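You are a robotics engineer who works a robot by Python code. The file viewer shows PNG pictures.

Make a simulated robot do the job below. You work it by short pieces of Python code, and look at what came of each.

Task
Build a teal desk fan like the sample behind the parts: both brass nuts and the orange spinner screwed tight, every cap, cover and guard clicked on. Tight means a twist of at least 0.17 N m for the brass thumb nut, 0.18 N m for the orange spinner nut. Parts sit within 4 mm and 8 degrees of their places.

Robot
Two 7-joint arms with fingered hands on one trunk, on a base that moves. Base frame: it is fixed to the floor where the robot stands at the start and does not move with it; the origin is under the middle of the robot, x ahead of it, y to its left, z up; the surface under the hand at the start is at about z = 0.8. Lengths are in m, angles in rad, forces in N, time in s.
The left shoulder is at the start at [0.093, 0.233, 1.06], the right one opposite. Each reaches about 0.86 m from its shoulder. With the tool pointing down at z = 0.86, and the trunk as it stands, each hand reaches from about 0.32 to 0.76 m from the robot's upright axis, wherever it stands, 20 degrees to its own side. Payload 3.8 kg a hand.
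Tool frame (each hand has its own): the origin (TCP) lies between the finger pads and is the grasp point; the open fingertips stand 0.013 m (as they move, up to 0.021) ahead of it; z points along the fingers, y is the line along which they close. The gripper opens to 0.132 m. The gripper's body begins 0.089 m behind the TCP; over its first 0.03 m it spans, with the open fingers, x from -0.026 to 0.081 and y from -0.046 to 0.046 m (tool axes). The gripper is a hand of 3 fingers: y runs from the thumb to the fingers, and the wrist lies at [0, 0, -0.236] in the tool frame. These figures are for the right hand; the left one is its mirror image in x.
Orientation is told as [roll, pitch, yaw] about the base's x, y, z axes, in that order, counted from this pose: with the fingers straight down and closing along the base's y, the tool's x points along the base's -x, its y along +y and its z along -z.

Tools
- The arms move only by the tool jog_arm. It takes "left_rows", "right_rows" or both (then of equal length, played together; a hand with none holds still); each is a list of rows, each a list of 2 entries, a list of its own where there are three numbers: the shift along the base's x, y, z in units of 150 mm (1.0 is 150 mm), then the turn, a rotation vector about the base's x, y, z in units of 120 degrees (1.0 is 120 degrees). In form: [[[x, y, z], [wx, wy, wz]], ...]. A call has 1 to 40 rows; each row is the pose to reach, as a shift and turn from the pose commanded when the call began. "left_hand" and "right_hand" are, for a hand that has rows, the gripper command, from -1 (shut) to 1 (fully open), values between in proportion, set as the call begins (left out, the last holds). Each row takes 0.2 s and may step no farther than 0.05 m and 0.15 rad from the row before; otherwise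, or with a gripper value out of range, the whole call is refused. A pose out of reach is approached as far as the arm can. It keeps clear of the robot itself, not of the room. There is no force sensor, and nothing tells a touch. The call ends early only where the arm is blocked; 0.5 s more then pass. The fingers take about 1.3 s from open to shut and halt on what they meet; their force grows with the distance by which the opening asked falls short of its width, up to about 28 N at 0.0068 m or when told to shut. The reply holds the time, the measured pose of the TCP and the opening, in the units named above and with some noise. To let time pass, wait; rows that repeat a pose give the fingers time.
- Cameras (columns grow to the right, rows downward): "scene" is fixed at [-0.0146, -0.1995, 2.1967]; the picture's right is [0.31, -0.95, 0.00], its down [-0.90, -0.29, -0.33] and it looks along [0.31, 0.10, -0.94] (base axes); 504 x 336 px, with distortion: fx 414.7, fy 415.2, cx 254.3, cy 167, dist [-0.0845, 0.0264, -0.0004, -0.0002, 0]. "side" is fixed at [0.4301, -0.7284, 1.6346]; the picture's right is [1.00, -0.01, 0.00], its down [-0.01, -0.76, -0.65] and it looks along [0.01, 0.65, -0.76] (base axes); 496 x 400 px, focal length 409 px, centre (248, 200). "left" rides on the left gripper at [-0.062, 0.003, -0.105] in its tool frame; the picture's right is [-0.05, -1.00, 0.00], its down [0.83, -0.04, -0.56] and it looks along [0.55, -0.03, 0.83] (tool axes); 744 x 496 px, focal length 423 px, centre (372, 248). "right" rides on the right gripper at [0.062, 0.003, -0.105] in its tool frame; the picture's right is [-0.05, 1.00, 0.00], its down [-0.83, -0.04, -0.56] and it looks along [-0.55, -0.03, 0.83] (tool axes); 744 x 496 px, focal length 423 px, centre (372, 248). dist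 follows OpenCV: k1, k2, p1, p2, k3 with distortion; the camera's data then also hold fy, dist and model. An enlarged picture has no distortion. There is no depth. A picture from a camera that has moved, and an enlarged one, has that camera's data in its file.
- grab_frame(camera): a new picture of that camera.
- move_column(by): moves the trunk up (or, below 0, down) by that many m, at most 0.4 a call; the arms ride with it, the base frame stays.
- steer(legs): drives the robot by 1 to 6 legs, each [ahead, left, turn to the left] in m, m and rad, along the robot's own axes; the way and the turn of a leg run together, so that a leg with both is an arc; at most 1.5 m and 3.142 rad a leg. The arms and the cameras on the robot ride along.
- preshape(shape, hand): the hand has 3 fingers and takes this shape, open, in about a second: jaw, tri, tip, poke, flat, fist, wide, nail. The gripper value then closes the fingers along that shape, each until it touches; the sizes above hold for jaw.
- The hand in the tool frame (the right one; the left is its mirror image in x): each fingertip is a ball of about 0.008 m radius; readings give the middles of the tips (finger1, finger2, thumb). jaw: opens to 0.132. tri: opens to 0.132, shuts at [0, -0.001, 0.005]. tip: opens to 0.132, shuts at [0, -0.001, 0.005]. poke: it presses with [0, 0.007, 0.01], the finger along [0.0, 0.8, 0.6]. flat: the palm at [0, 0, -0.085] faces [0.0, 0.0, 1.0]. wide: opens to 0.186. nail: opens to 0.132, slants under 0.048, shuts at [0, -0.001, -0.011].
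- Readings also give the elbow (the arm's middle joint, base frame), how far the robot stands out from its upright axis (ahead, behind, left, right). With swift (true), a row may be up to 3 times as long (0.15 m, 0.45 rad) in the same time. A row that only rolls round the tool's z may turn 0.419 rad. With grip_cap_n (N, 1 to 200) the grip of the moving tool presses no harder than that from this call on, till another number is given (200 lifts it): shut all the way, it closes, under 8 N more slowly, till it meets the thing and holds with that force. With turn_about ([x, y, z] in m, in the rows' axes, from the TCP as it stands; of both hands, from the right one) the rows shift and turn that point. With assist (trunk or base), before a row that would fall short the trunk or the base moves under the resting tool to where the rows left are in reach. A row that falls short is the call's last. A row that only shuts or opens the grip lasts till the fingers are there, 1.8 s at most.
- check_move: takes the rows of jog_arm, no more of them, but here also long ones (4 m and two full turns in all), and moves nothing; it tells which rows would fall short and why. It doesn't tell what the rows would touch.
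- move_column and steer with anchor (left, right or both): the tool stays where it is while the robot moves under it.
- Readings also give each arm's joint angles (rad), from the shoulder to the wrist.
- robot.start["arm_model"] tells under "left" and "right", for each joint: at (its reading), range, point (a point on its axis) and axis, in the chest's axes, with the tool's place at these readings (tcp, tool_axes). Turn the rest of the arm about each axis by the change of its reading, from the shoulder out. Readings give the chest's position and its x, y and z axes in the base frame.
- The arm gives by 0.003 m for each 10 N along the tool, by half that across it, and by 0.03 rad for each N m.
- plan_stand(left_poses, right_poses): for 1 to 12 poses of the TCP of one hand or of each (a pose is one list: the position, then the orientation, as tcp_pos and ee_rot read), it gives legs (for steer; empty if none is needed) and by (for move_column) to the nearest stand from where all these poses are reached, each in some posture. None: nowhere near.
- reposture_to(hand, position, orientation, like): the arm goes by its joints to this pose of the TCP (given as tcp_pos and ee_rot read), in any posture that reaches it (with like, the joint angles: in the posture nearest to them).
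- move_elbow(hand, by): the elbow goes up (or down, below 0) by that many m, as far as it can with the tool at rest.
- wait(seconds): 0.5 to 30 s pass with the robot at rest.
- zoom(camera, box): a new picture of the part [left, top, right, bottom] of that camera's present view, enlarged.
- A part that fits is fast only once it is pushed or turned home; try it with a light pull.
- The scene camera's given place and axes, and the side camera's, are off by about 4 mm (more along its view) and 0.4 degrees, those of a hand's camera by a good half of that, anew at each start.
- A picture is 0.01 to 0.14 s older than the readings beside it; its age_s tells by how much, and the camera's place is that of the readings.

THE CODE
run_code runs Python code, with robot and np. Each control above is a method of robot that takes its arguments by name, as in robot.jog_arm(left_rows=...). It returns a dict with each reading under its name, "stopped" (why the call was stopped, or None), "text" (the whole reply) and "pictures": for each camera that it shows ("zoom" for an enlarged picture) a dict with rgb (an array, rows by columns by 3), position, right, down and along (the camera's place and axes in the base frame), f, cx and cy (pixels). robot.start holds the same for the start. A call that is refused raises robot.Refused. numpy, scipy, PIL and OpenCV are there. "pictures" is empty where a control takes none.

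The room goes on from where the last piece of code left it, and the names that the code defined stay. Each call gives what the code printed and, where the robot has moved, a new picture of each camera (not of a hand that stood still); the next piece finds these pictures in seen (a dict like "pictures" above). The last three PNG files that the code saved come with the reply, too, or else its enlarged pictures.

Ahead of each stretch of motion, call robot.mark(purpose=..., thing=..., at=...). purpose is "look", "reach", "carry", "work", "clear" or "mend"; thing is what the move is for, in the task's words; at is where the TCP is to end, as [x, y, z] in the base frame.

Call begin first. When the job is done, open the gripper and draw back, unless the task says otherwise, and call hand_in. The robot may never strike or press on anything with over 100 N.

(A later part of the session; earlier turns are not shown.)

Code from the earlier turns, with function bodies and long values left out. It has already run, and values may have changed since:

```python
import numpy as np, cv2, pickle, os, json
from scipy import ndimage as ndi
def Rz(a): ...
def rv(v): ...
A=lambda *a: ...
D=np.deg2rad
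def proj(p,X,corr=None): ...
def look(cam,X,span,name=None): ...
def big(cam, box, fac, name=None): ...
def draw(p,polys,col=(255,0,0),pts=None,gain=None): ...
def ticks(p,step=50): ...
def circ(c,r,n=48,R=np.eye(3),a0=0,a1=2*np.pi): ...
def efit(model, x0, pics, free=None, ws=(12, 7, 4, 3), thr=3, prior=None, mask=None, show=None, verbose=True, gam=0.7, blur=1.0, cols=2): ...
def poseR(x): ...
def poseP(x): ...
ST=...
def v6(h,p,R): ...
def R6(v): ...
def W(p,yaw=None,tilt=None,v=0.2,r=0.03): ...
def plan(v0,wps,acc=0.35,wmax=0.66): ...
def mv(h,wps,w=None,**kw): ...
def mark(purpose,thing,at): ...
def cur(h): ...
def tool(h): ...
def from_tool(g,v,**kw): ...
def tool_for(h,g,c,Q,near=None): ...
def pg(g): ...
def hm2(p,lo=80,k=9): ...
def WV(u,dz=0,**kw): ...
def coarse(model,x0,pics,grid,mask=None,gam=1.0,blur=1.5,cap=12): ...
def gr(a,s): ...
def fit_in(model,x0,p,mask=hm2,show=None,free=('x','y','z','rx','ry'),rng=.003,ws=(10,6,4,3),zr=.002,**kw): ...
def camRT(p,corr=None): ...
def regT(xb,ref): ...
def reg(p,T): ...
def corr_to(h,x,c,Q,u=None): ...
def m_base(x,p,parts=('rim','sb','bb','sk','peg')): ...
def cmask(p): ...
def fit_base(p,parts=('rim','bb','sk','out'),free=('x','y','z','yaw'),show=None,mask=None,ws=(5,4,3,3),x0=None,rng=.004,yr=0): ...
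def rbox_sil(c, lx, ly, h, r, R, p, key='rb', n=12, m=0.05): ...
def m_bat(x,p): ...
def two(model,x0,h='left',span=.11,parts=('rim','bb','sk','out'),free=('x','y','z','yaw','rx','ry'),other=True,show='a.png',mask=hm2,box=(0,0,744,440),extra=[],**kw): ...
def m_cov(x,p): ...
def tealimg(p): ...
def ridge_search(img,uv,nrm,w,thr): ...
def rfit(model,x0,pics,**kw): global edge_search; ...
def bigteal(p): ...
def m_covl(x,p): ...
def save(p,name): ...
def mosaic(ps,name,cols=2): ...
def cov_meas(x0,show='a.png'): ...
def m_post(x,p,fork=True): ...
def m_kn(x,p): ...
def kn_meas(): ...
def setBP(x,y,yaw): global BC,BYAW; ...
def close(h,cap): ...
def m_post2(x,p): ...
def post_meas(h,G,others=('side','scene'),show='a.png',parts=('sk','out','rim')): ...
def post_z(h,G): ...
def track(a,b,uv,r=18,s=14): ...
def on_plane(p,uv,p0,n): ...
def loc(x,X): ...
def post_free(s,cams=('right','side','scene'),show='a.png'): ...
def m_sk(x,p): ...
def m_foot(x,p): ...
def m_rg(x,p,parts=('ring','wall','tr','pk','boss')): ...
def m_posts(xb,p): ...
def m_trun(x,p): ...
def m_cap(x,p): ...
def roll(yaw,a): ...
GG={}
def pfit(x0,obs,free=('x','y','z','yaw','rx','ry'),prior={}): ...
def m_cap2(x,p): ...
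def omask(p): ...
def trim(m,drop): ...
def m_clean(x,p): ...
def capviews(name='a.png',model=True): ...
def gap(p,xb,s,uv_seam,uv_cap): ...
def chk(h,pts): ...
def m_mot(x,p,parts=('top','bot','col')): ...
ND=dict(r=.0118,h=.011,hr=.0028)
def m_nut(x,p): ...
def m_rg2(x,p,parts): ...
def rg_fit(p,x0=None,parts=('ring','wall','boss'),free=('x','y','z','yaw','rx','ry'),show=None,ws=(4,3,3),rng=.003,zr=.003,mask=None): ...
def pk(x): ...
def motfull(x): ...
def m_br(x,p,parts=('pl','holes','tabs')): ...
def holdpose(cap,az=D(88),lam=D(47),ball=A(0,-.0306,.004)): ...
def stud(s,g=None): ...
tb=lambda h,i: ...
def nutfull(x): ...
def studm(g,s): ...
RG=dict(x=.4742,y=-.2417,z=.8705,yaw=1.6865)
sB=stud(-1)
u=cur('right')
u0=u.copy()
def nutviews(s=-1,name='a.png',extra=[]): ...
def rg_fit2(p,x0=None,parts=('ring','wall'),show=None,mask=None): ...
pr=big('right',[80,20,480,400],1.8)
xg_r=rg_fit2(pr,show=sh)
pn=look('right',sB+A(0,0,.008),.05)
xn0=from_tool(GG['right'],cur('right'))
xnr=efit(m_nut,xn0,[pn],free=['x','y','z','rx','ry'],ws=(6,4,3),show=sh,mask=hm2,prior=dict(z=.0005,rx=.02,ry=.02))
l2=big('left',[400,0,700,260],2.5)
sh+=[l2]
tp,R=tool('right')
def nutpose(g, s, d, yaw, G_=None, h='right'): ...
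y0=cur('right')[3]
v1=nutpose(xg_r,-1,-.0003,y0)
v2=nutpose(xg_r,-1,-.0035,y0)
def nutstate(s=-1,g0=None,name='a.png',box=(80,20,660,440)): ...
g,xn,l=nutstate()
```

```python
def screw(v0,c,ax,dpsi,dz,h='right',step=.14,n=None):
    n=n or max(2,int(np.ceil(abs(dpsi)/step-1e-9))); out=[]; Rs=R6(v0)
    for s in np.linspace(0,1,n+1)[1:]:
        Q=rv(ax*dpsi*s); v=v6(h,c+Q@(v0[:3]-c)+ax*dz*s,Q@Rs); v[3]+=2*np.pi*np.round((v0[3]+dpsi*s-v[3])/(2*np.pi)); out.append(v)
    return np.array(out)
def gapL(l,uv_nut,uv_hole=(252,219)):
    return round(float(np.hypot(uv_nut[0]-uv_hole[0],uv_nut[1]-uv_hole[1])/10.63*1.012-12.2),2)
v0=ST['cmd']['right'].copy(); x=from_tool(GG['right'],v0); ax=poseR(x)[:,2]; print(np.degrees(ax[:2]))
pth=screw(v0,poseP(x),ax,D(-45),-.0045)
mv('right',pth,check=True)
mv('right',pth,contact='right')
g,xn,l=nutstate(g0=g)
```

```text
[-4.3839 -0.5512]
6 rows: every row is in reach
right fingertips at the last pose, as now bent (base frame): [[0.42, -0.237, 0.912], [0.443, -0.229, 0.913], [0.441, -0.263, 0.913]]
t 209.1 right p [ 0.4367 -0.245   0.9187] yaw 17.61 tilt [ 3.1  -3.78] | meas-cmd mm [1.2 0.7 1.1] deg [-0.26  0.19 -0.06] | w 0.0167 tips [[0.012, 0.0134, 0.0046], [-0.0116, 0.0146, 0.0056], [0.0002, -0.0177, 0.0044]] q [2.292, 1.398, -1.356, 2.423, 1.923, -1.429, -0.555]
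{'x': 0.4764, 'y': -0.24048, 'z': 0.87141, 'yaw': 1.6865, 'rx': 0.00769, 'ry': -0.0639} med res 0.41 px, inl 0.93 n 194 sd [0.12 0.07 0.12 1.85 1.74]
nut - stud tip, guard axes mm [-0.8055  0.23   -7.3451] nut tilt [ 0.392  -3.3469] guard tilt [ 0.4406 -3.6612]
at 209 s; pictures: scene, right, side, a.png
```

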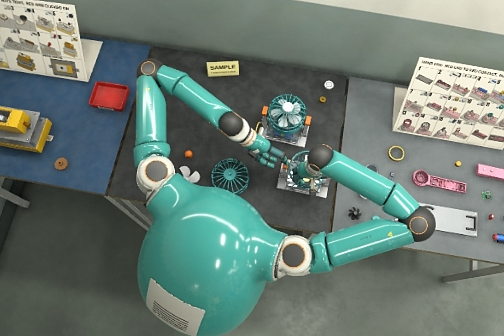

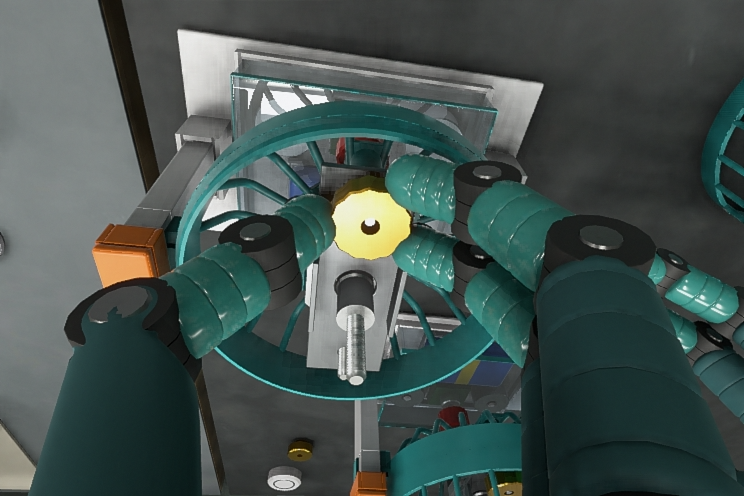

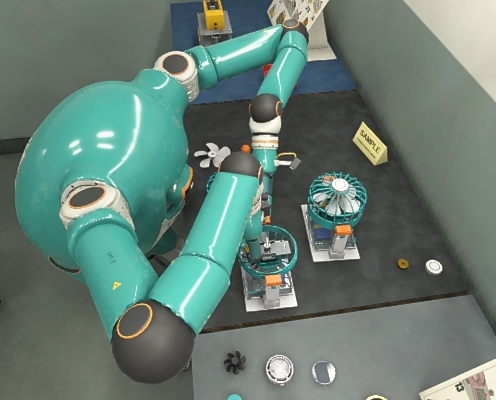

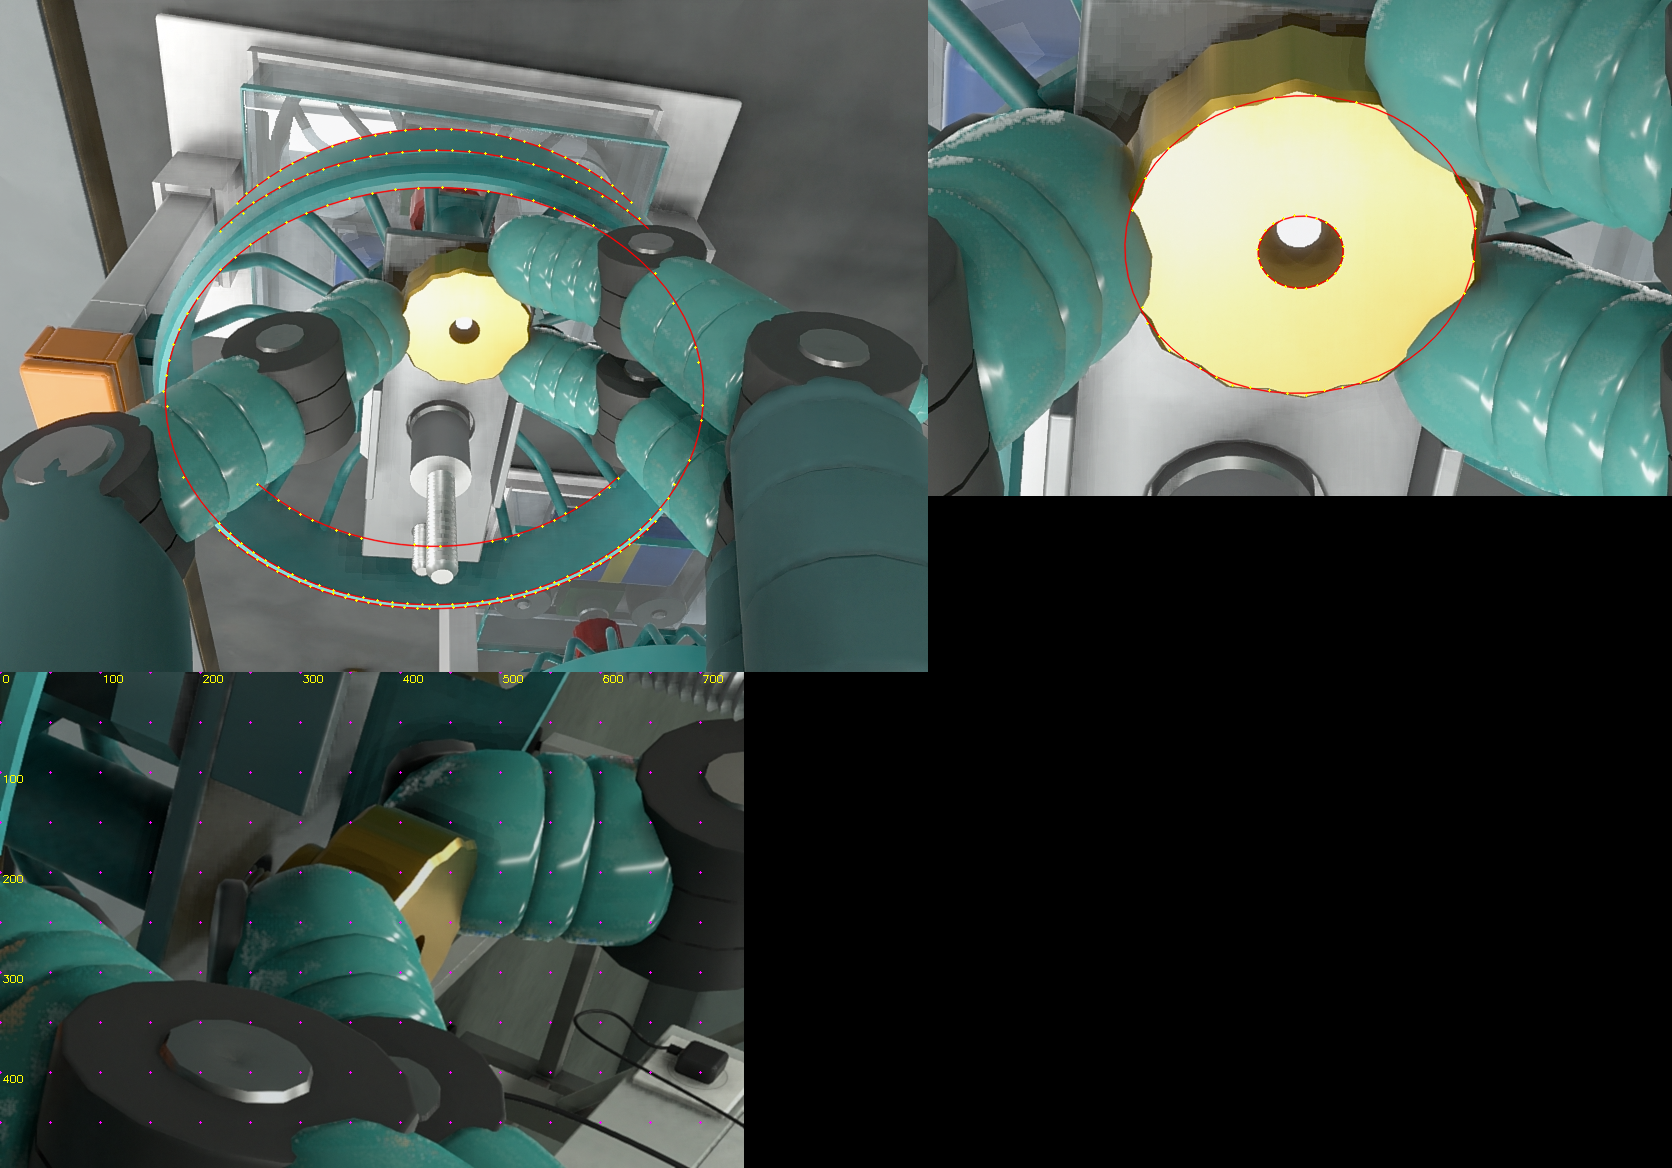

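```python
def tipdepth(p,xn,show=None):
    # height of the stud's flat tip over the nut's top face, from the parallax in one picture
    R=poseR(xn); top=poseP(xn)+R[:,2]*ND['h']
    m=lambda x,p:[circ(top+R@A(x['u'],x['v'],x['d']),x['r'],28,R)]
    best=None
    img=cv2.GaussianBlur(p['rgb'].astype(np.float32).min(2),(0,0),1.5)
    ds=np.arange(-.006,.003,.0001); sc=[]
    for d in ds:
        a_=proj(p,circ(top+R[:,2]*d,.0010,24,R)); b_=proj(p,circ(top+R[:,2]*d,.0019,24,R)); f=lambda uv: ndi.map_coordinates(img,[uv[:,1]-.5,uv[:,0]-.5],order=1).mean()
        sc.append(f(a_)-f(b_))
    d=ds[int(np.argmax(sc))]
    if show is not None: show.append(draw(p,[circ(top+R[:,2]*d,.0015,28,R),circ(top,ND['hr'],28,R)]))
    return d*1000
def nutstate(s=-1,g0=None,name='a.png',box=(80,20,660,440),held=True,guard=True):
    sh=[]; g=g0
    if guard: pr=big('right',list(box),1.3); g=rg_fit2(pr,x0=g0,show=sh)
    xn0=from_tool(GG['right'],cur('right')); pn=look('right',poseP(xn0)+A(0,0,.012),.045)
    xn=fit_in(m_nut,xn0,[pn],free=['x','y','z','rx','ry'],ws=(6,4,3),mask=hm2,prior=dict(z=.0005,rx=.02,ry=.02),zr=0,rng=.002,verbose=False)
    print('tip over nut top mm %.1f'%tipdepth(pn,xn,sh),'| nut-stud',rv([g['rx'],g['ry'],0]).T@(poseP(xn)-stud(s,g))*1000,'nut tilt',np.degrees([xn['rx'],xn['ry']]),'guard tilt',np.degrees([g['rx'],g['ry']]))
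    l=look('left',stud(s)+A(0,0,-.002),.07); mosaic(sh+[ticks(l)],name); return g,xn,l,pn
g,xn,l,pn=nutstate(g0=g,name='b.png')
v0=ST['cmd']['right'].copy(); x=from_tool(GG['right'],v0); ax=poseR(x)[:,2]
pth=screw(v0,poseP(x),ax,D(-47),-.002)
mv('right',pth,check=True)
mv('right',pth,contact='right')
g,xn,l,pn=nutstate(g0=g)
```

```text
{'x': 0.47637, 'y': -0.24044, 'z': 0.87143, 'yaw': 1.6865, 'rx': 0.00787, 'ry': -0.06373} med res 0.32 px, inl 0.89 n 192 sd [0.13 0.07 0.13 1.93 2.01]
tip over nut top mm -2.5 | nut-stud [-0.7669  0.1899 -7.3984] nut tilt [ 0.3073 -3.3998] guard tilt [ 0.4511 -3.6517]
6 rows: every row is in reach
right fingertips at the last pose, as now bent (base frame): [[0.432, -0.228, 0.911], [0.453, -0.239, 0.912], [0.427, -0.261, 0.91]]
t 210.6 right p [ 0.4355 -0.2449  0.9166] yaw -29.34 tilt [ 2.53 -5.63] | meas-cmd mm [-0.   0.3  1. ] deg [-0.19 -0.12  0.02] | w 0.0168 tips [[0.012, 0.0134, 0.0046], [-0.0116, 0.0146, 0.0056], [0.0002, -0.0177, 0.0044]] q [2.342, 1.401, -1.412, 2.456, 1.89, -1.396, 0.291]
{'x': 0.47668, 'y': -0.24112, 'z': 0.87156, 'yaw': 1.6865, 'rx': 0.00559, 'ry': -0.10287} med res 0.40 px, inl 0.93 n 172 sd [0.13 0.09 0.14 2.96 2.15]
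tip over nut top mm -2.4 | nut-stud [-0.6995  0.6638 -7.659 ] nut tilt [ 0.6702 -5.7268] guard tilt [ 0.3201 -5.894 ]
at 211 s; pictures: scene, right, side, b.png, a.png
```

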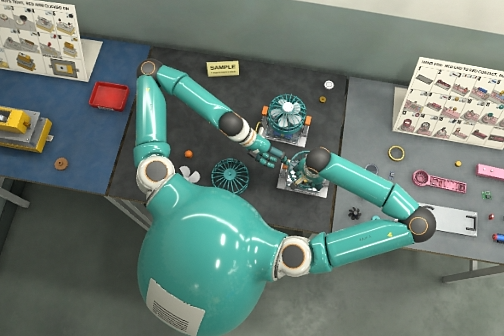

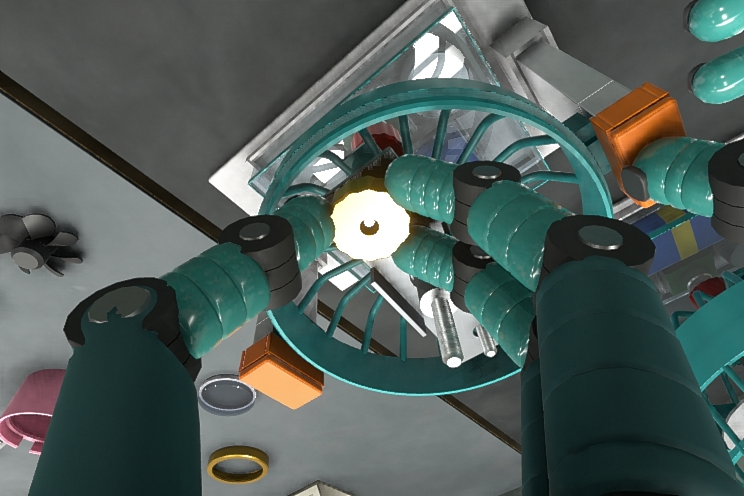

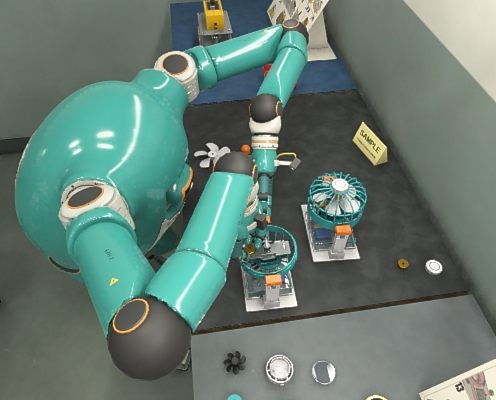

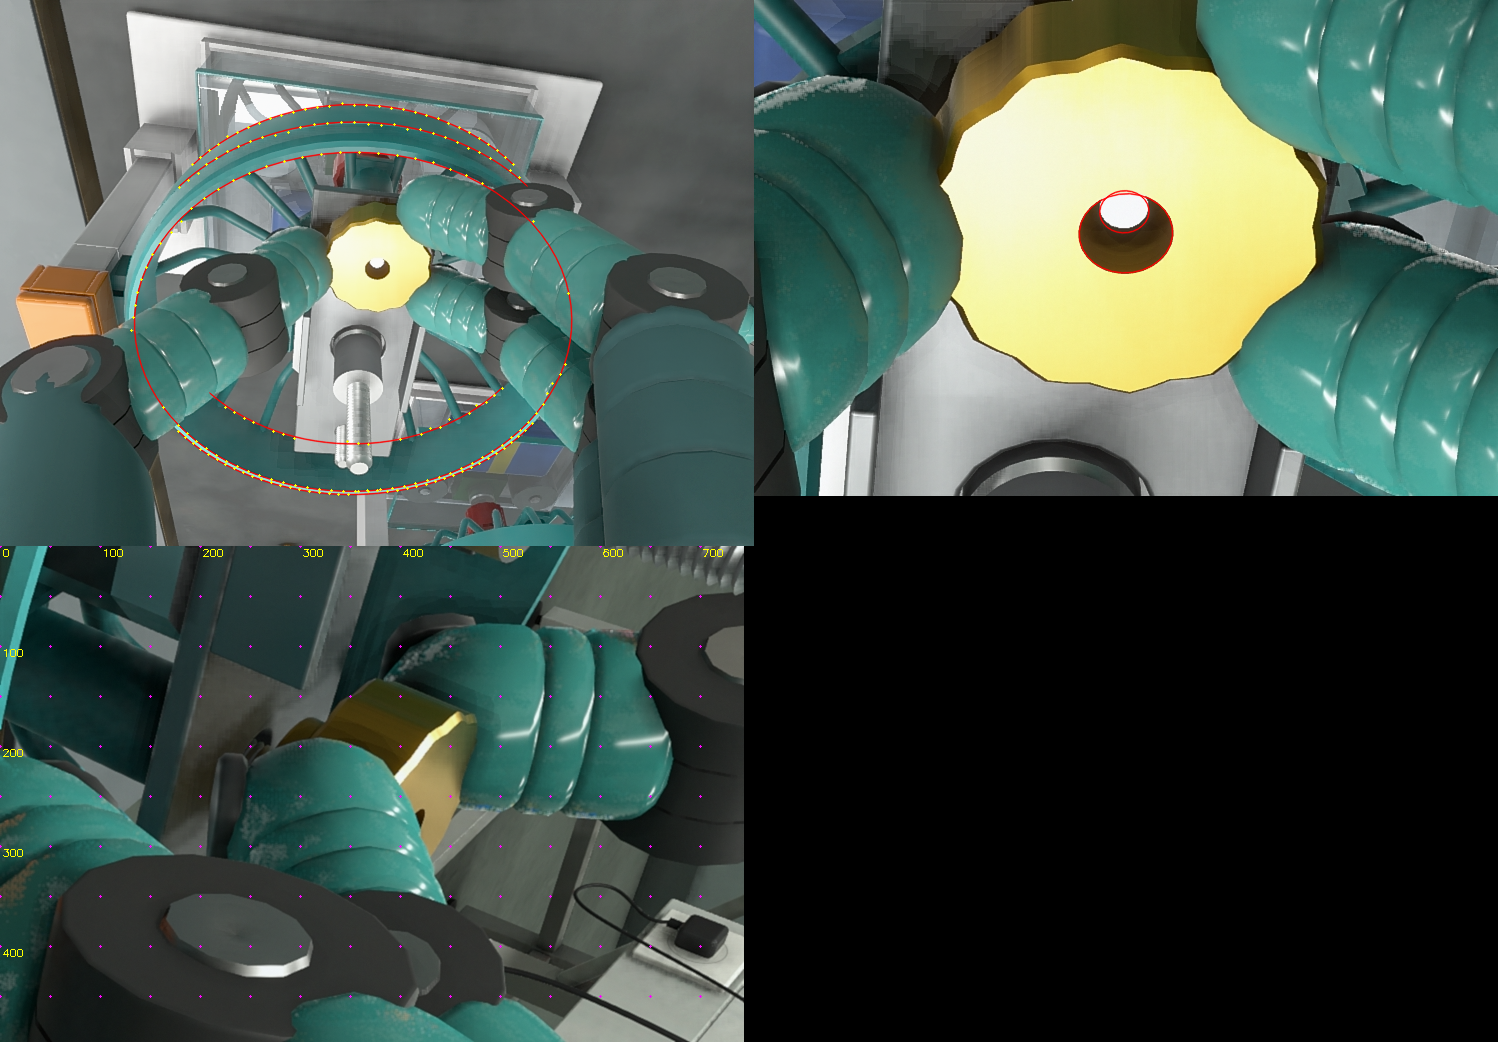

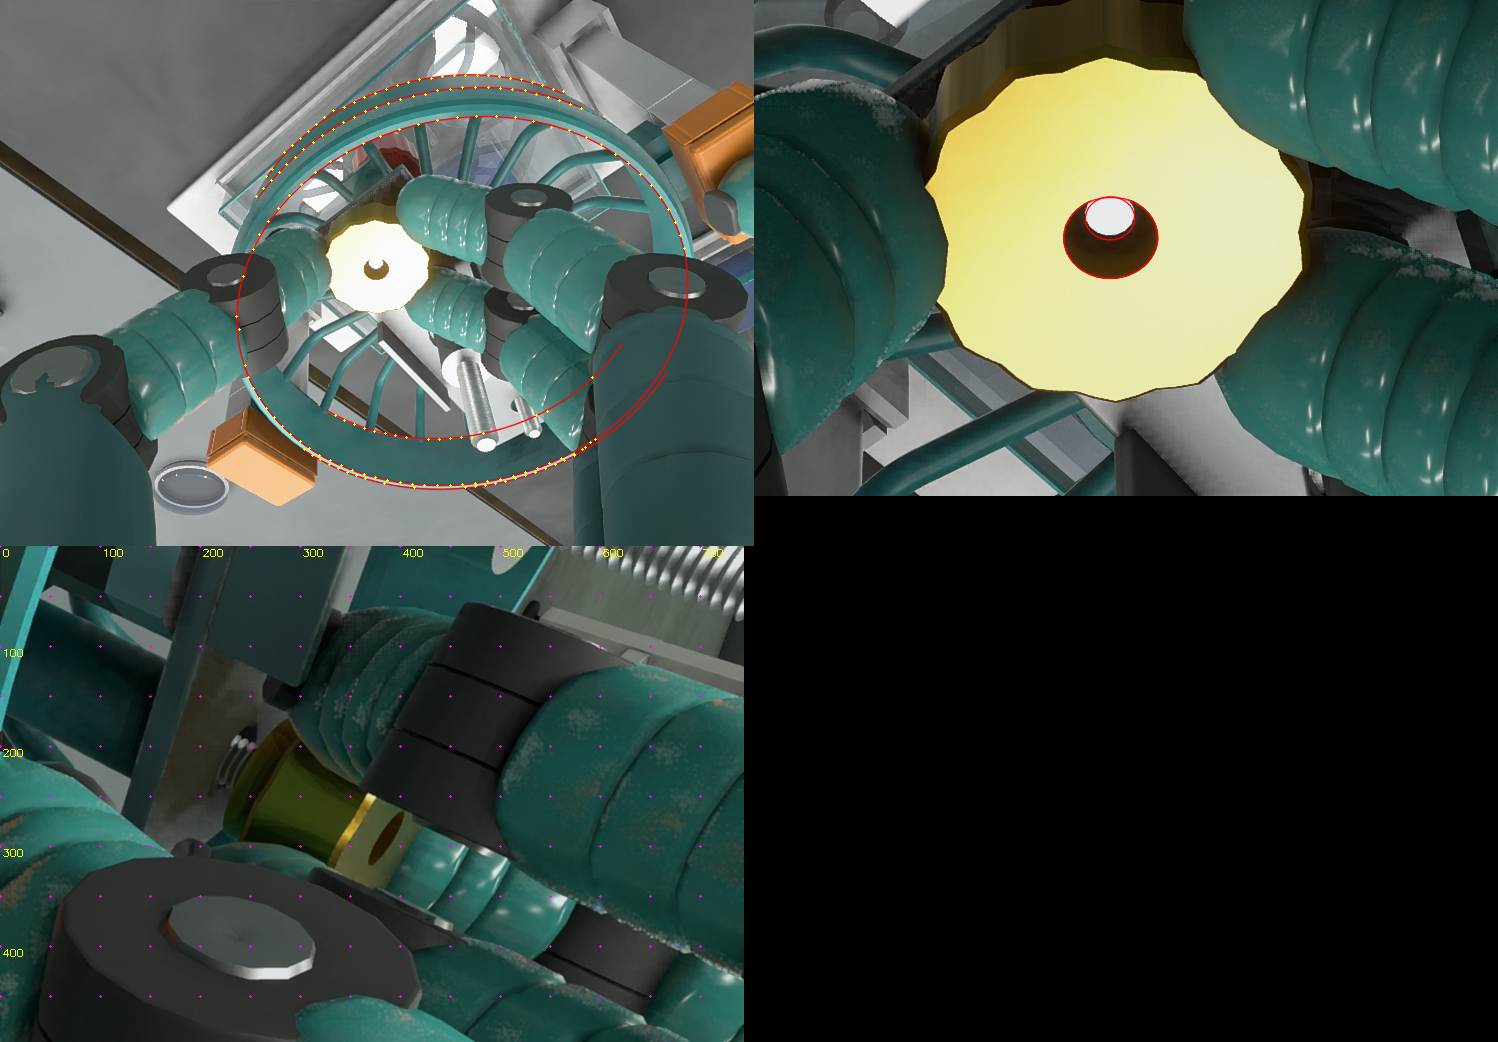

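```python
RG.update(x=.4748,y=-.2414); sB=stud(-1)
u=ST['cmd']['right'].copy(); t=np.r_[sB[0],sB[1],.9205,D(16),0,0]
pth=np.vstack([u+A(0,0,.001,0,0,0),plan(u+A(0,0,.001,0,0,0),[WV(t,v=.1)])])
mv('right',pth,.027); ST['con']['right']=False
def nutfree(s=-1,g0=None,name='a.png',z=.9178,guard=True,left=True):
    sh=[]; g=dict(g0 or RG); g.setdefault('rx',0); g.setdefault('ry',0)
    if guard: pr=big('right',[80,20,660,440],1.3); g=rg_fit2(pr,x0=g,show=sh)
    Q=rv([g['rx'],g['ry'],0]); c=stud(s,g)+Q[:,2]*(z-.9145-ND['h']); x0=dict(x=c[0],y=c[1],z=c[2],rx=g['rx'],ry=g['ry'],yaw=0)
    pn=look('right',c+A(0,0,.012),.045)
    xn=fit_in(m_nut,x0,[pn],free=['x','y','z'],ws=(6,4,3),mask=hm2,prior=dict(z=.0005),zr=0,rng=.003,verbose=False)
    d=tipdepth(pn,xn,sh); tp,R=tool('right'); top=poseP(xn)+Q[:,2]*ND['h']
    print('tip over nut top %.1f'%d,'| nut top',top,'in tool',R.T@(top-tp)*1000,'guard tilt',np.degrees([g['rx'],g['ry']]))
    if left: sh.append(ticks(look('left',stud(s)+A(0,0,-.002),.07)))
    mosaic(sh,name); return g,xn,pn
g,xn,pn=nutfree()
```

```text
t 212.8 right p [ 0.4391 -0.2456  0.9207] yaw 15.94 tilt [0.08 0.09] | meas-cmd mm [ 0.2 -0.2  0.4] deg [-0.15  0.2   0.21] | w 0.0266 tips [[0.012, 0.0212, 0.0053], [-0.012, 0.0215, 0.0053], [-0.0001, -0.022, 0.0033]] q [2.302, 1.33, -1.356, 2.349, 1.972, -1.51, -0.531]
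{'x': 0.47552, 'y': -0.24109, 'z': 0.87066, 'yaw': 1.6865, 'rx': 0.00737, 'ry': -0.0725} med res 0.38 px, inl 0.92 n 188 sd [0.14 0.07 0.15 2.34 2.59]
tip over nut top -2.3 | nut top [ 0.4358 -0.2454  0.9168] in tool [3.109 1.099 3.93 ] guard tilt [ 0.422  -4.1541]
at 213 s; pictures: scene, right, side, a.png
```

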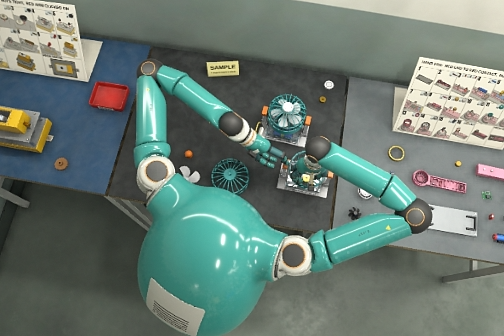

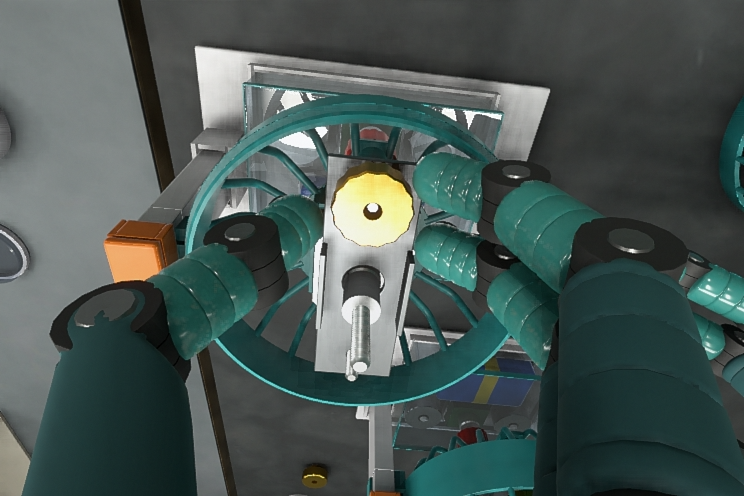

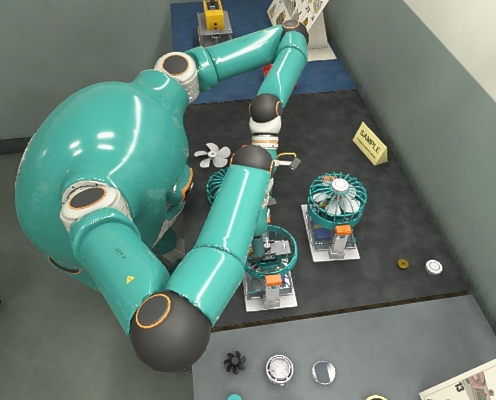

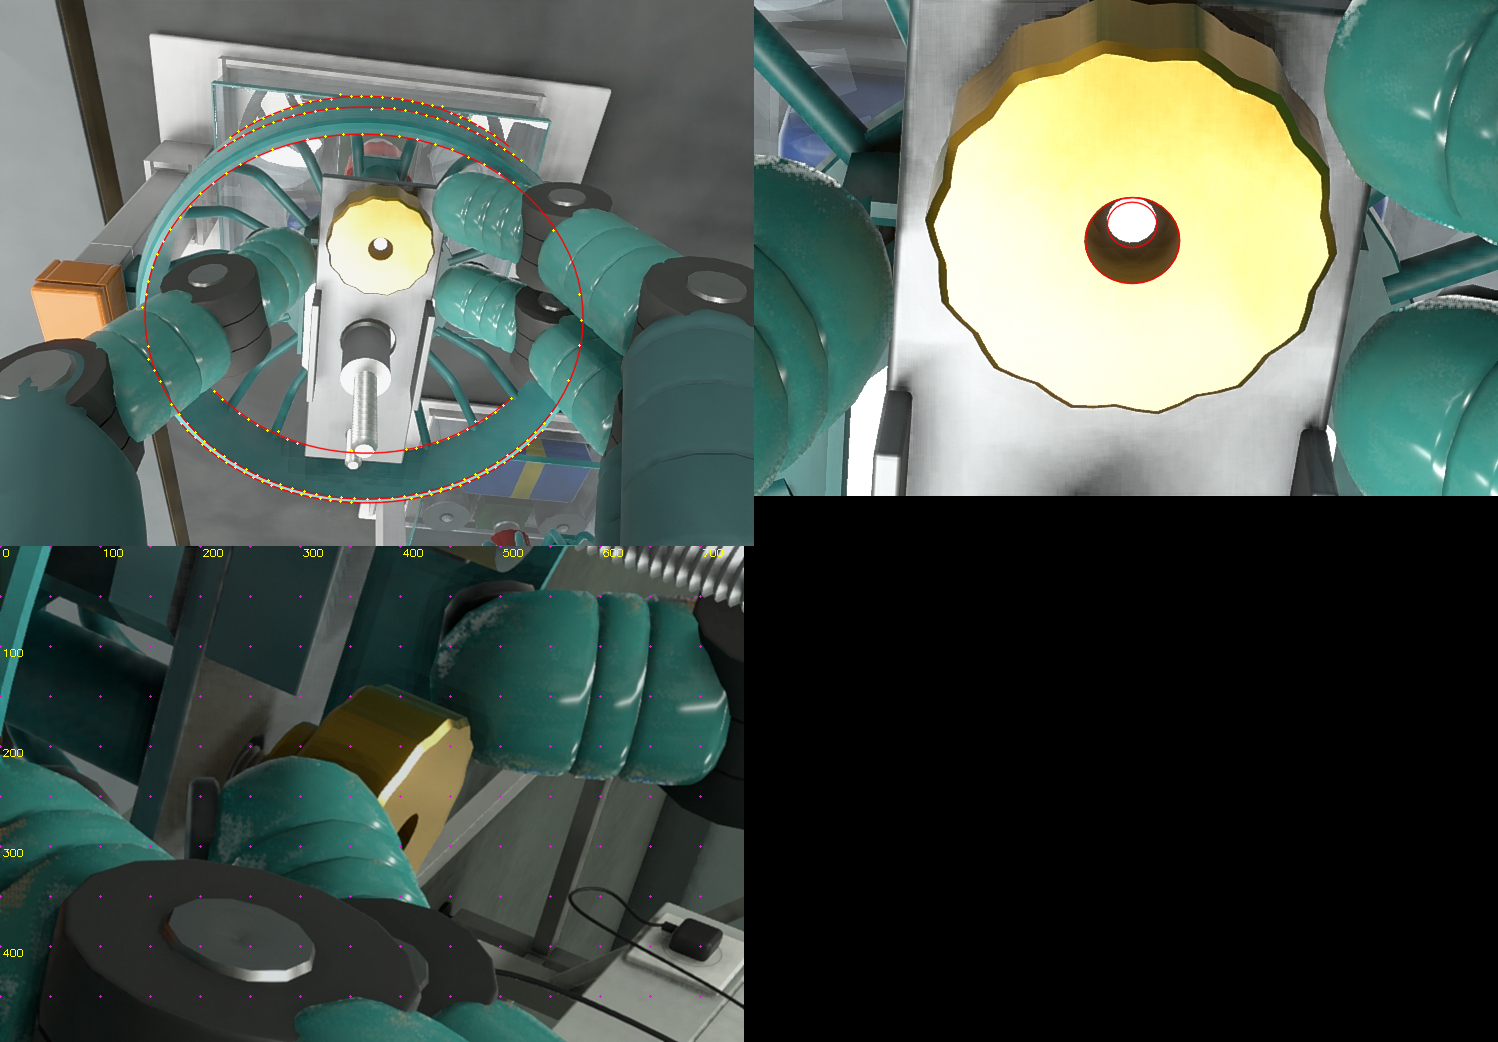

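```python
NT=A(.4355,-.2452,.9165); TI=(D(.5),D(-4.8)); AX=rv([TI[0],TI[1],0])[:,2]
def onaxis(top,ti,yaw,hgt,off=.0007):
    v=np.r_[0,0,0,yaw,ti[0],ti[1]]; R=R6(v); v[:3]=top-R[:,2]*hgt-R[:,1]*off; return v
vA=onaxis(NT,TI,D(68),.0135); vB=onaxis(NT,TI,D(-32),.0075)
chk('right',[tuple(np.r_[v[:3],np.degrees(v[3:])]) for v in (vA,onaxis(NT,TI,D(20),.0075),vB)])
u=ST['cmd']['right'].copy()
mv('right',[W(vA[:3],D(22),np.array(TI)*.3,v=.06,r=.002),WV(vA,v=.1)])
g,xn,pn=nutfree(g0=g,z=.9188)
```

```text
right (np.float64(0.4345029984711652), np.float64(-0.24585884804687946), np.float64(0.9239371975368833), np.float64(-32.0), np.float64(0.5), np.float64(-4.8)) -> every row is in reach
t 215.1 right p [ 0.4344 -0.2459  0.9295] yaw 68.08 tilt [ 0.46 -4.75] | meas-cmd mm [-1.3 -0.6 -1.1] deg [ 0.19 -0.09  0.11] | w 0.0267 tips [[0.012, 0.0212, 0.0053], [-0.012, 0.0215, 0.0053], [-0.0001, -0.022, 0.0033]] q [2.272, 1.365, -1.262, 2.423, 1.934, -1.518, -1.388]
{'x': 0.47587, 'y': -0.24029, 'z': 0.87163, 'yaw': 1.6865, 'rx': 0.00692, 'ry': -0.06752} med res 0.31 px, inl 0.88 n 189 sd [0.1  0.07 0.11 2.19 2.24]
tip over nut top -2.4 | nut top [ 0.4366 -0.245   0.9176] in tool [-1.1393 -0.773  12.0232] guard tilt [ 0.3967 -3.8685]
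at 215 s; pictures: scene, right, side, a.png
```

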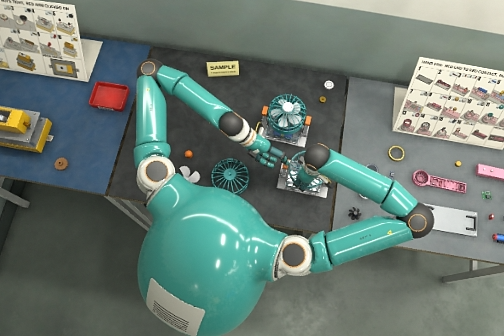

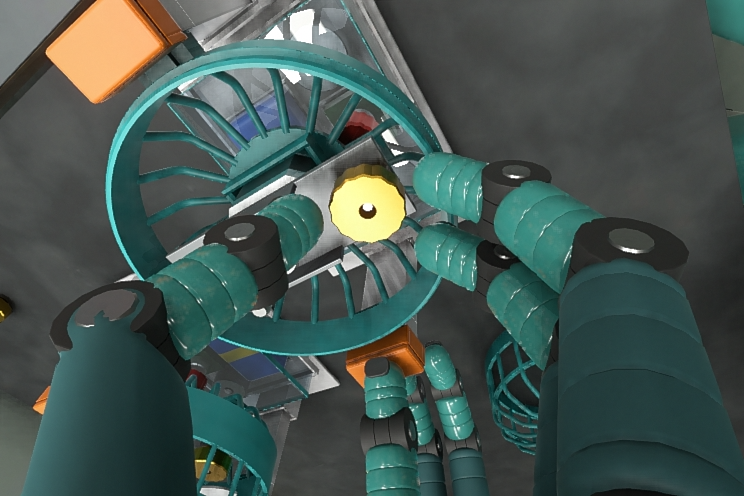

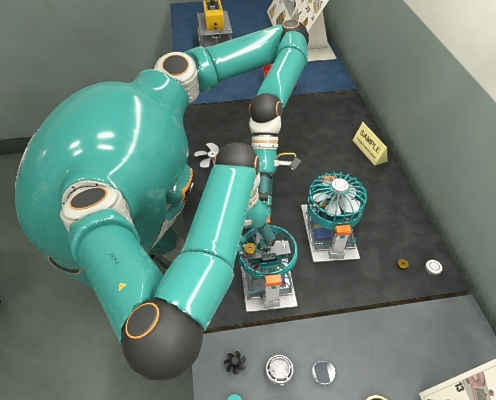

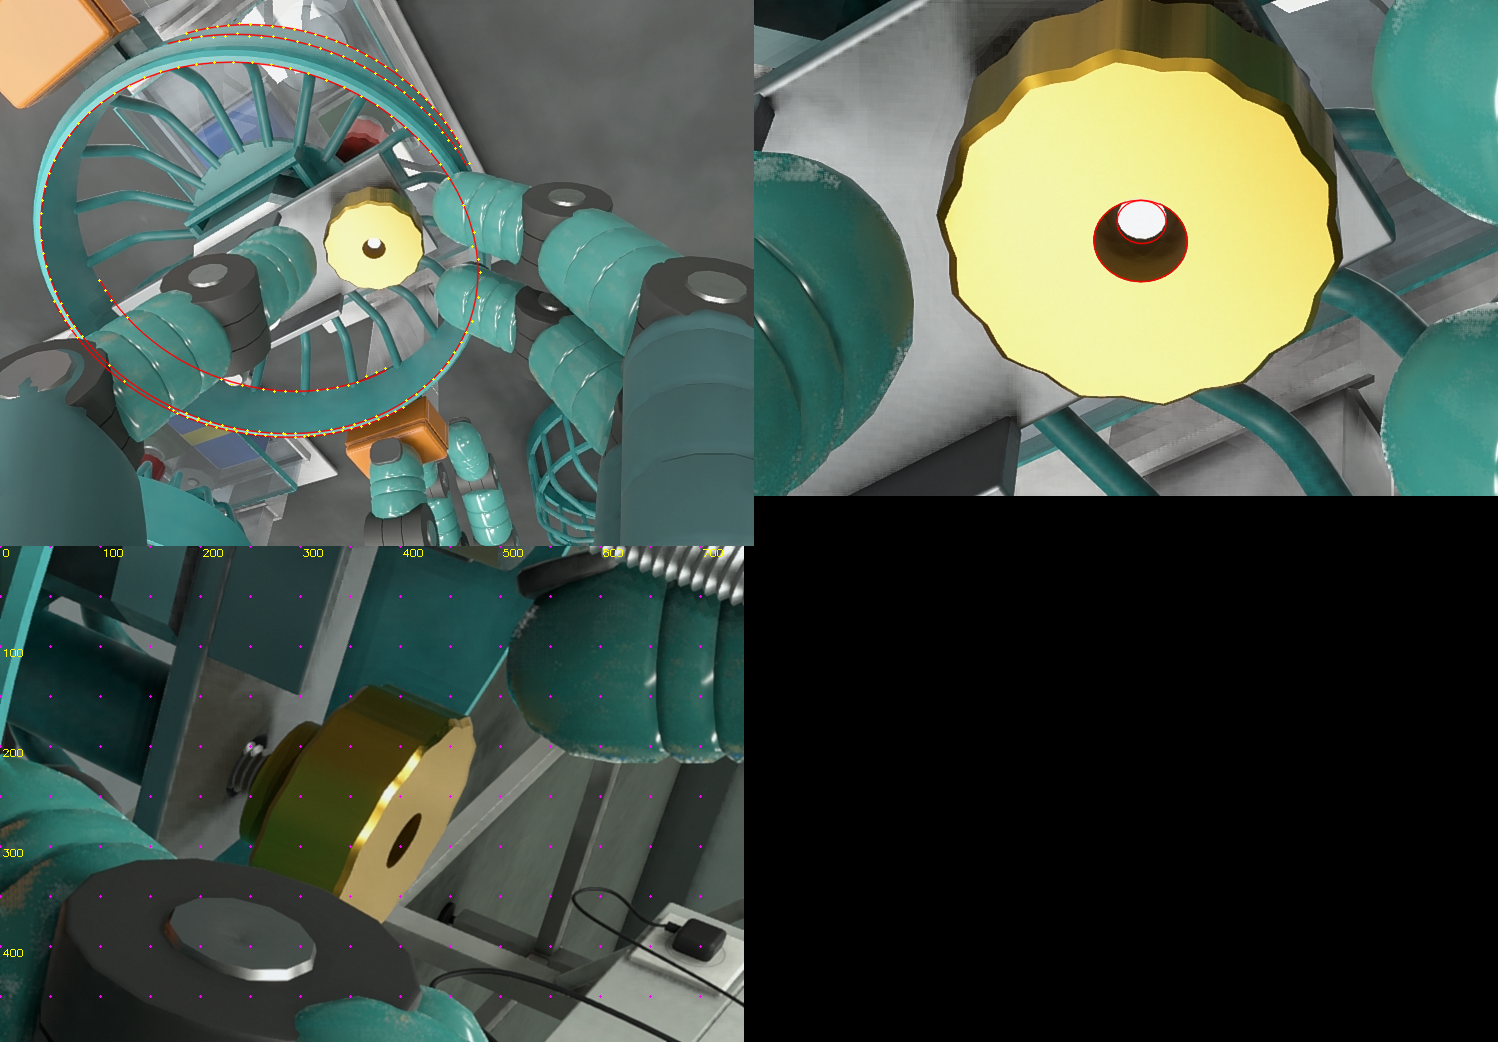

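```python
NT=A(.4365,-.2446,.9168)
def twirl(top,ti,y0,y1,n,hp=.0075,hu=.0135,sink=0.,pre=2,off=.0007,back=True):
    fr=A(.08,.27,.5,.73,.92,1.); rows=[onaxis(top,ti,y0,hu,off)]*pre; ax=rv([ti[0],ti[1],0])[:,2]
    for k in range(n):
        t0=top-ax*sink*k; t1=t0-ax*sink
        rows+=[onaxis(t0,ti,y0,hp,off)]*2+[onaxis(t0,ti,y0+(y1-y0)*f,hp,off) for f in fr]
        if back or k<n-1: rows+=[onaxis(t0,ti,y1,hp,off)]*0+[onaxis(t1,ti,y1,hu,off)]*2+[onaxis(t1,ti,y1+(y0-y1)*f,hu,off) for f in fr]
    return np.array(rows)
pth=twirl(NT,TI,D(68),D(-32),1)
mark('work','first brass nut',NT+A(0,0,.008))
try: mv('right',pth,.011)
except robot.Refused as e: print('refused',e)
```

```text
t 219.1 right p [ 0.436  -0.2449  0.9303] yaw 68.03 tilt [ 0.47 -4.86] | meas-cmd mm [-0.2  0.5  0.1] deg [ 0.12 -0.15 -0.28] | w 0.0104 tips [[0.012, 0.0133, 0.0053], [-0.0119, 0.0135, 0.0053], [0.0, -0.0147, 0.0038]] q [2.265, 1.356, -1.25, 2.419, 1.93, -1.527, -1.379]
at 219 s; pictures: scene, right, side
```

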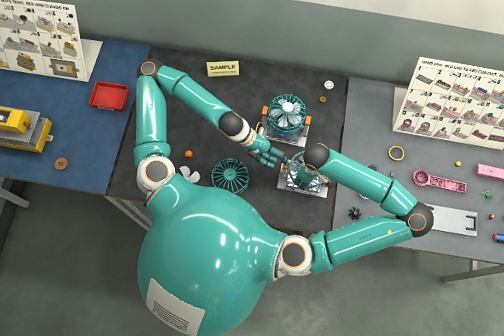

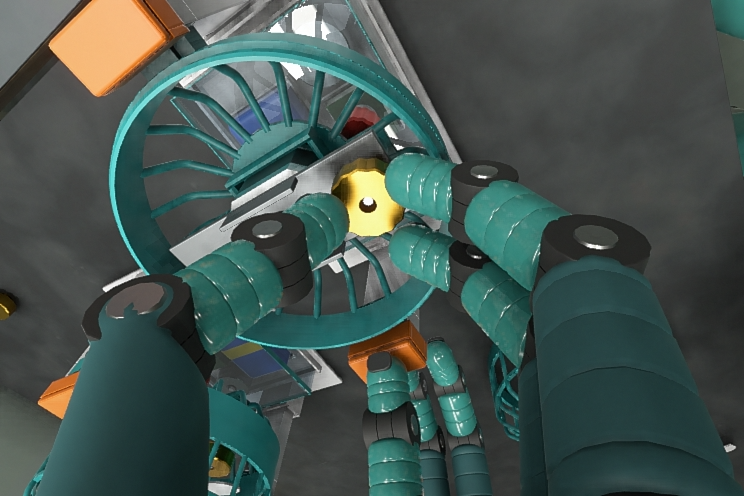

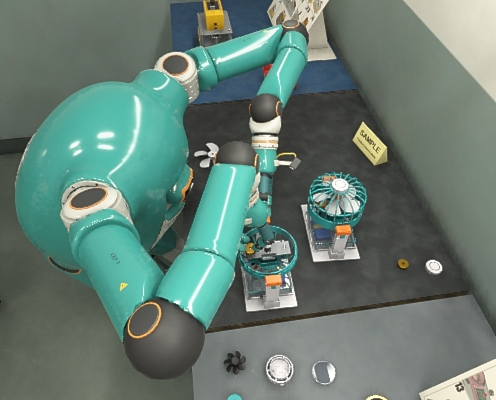

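```python
g,xn,pn=nutfree(g0=g,z=.9182)
```

```text
{'x': 0.47577, 'y': -0.24063, 'z': 0.87078, 'yaw': 1.6865, 'rx': 0.0068, 'ry': -0.04577} med res 0.33 px, inl 0.88 n 192 sd [0.1  0.07 0.11 2.2  2.27]
tip over nut top -2.2 | nut top [ 0.4372 -0.2459  0.9184] in tool [ 0.9769 -0.5973 11.9791] guard tilt [ 0.3894 -2.6226]
at 219 s; pictures: a.png
```

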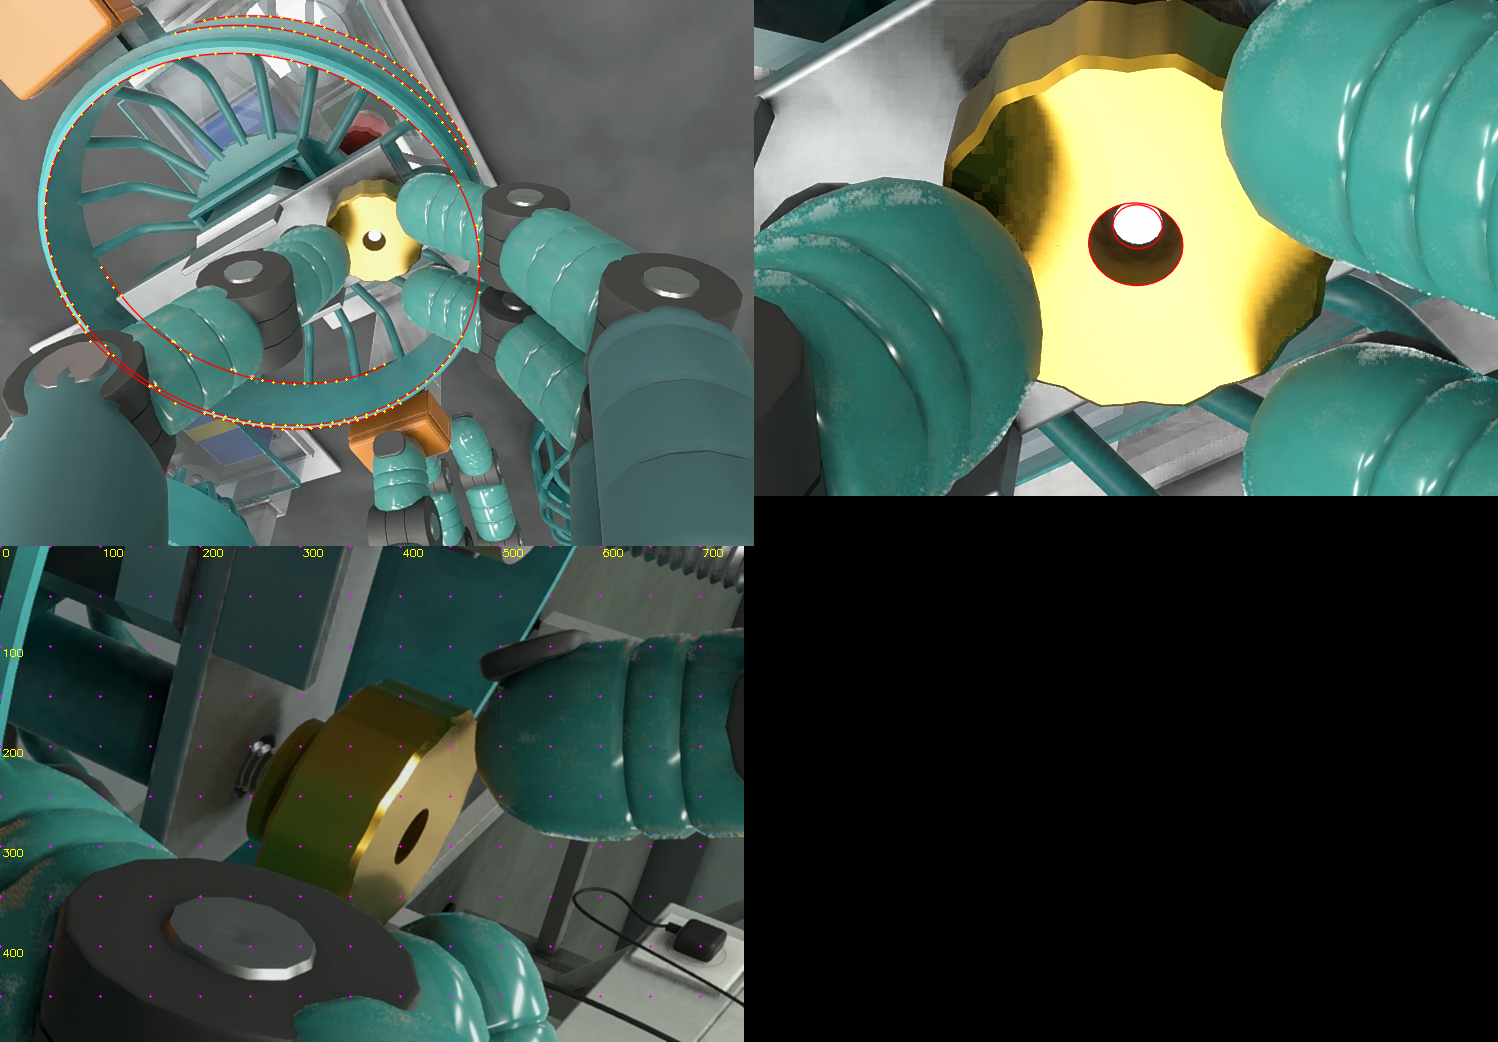

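```python
def twirl(top,ti,y0,y1,n,hp=.0075,hu=.0165,sink=0.,pre=0,off=.0007,back=True,sx=.0018):
    fr=A(.08,.27,.5,.73,.92,1.); ax=rv([ti[0],ti[1],0])[:,2]; up=A(sx,0,0); rows=[onaxis(top+up,ti,y0,hu,off)]*pre
    for k in range(n):
        t0=top-ax*sink*k; t1=t0-ax*sink
        rows+=[onaxis(t0,ti,y0,hp,off)]*2+[onaxis(t0,ti,y0+(y1-y0)*f,hp,off) for f in fr]
        if back or k<n-1: rows+=[onaxis(t1+up,ti,y1,hu,off)]*2+[onaxis(t1+up,ti,y1+(y0-y1)*f,hu,off) for f in fr]
    return np.array(rows)
def lgap(s=-1):
    return look('left',stud(s)+A(0,0,-.002),.05)
LG=[lgap()]; RN=[pn]
mv('right',twirl(NT,TI,D(68),D(-32),2,sink=.0002))
LG.append(lgap()); g,xn,pn=nutfree(g0=g,z=.9182,left=False,name='b.png'); RN.append(pn)
mosaic([ticks(q) for q in LG],'a.png')
```

```text
t 225.8 right p [ 0.4378 -0.245   0.9329] yaw 68.03 tilt [ 0.54 -4.84] | meas-cmd mm [1.2 0.2 0.1] deg [ 0.12  0.18 -0.19] | w 0.0113 tips [[0.0123, 0.0136, 0.0044], [-0.0117, 0.0134, 0.0047], [0.0, -0.0147, 0.0038]] q [2.238, 1.351, -1.222, 2.409, 1.927, -1.536, -1.384]
{'x': 0.47545, 'y': -0.24089, 'z': 0.87046, 'yaw': 1.6865, 'rx': 0.00562, 'ry': -0.07402} med res 0.35 px, inl 0.85 n 193 sd [0.11 0.07 0.12 2.44 2.63]
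tip over nut top -2.2 | nut top [ 0.4359 -0.2455  0.9161] in tool [ 1.9022  2.8411 16.6176] guard tilt [ 0.3219 -4.2412]
at 226 s; pictures: scene, right, side, b.png, a.png
```

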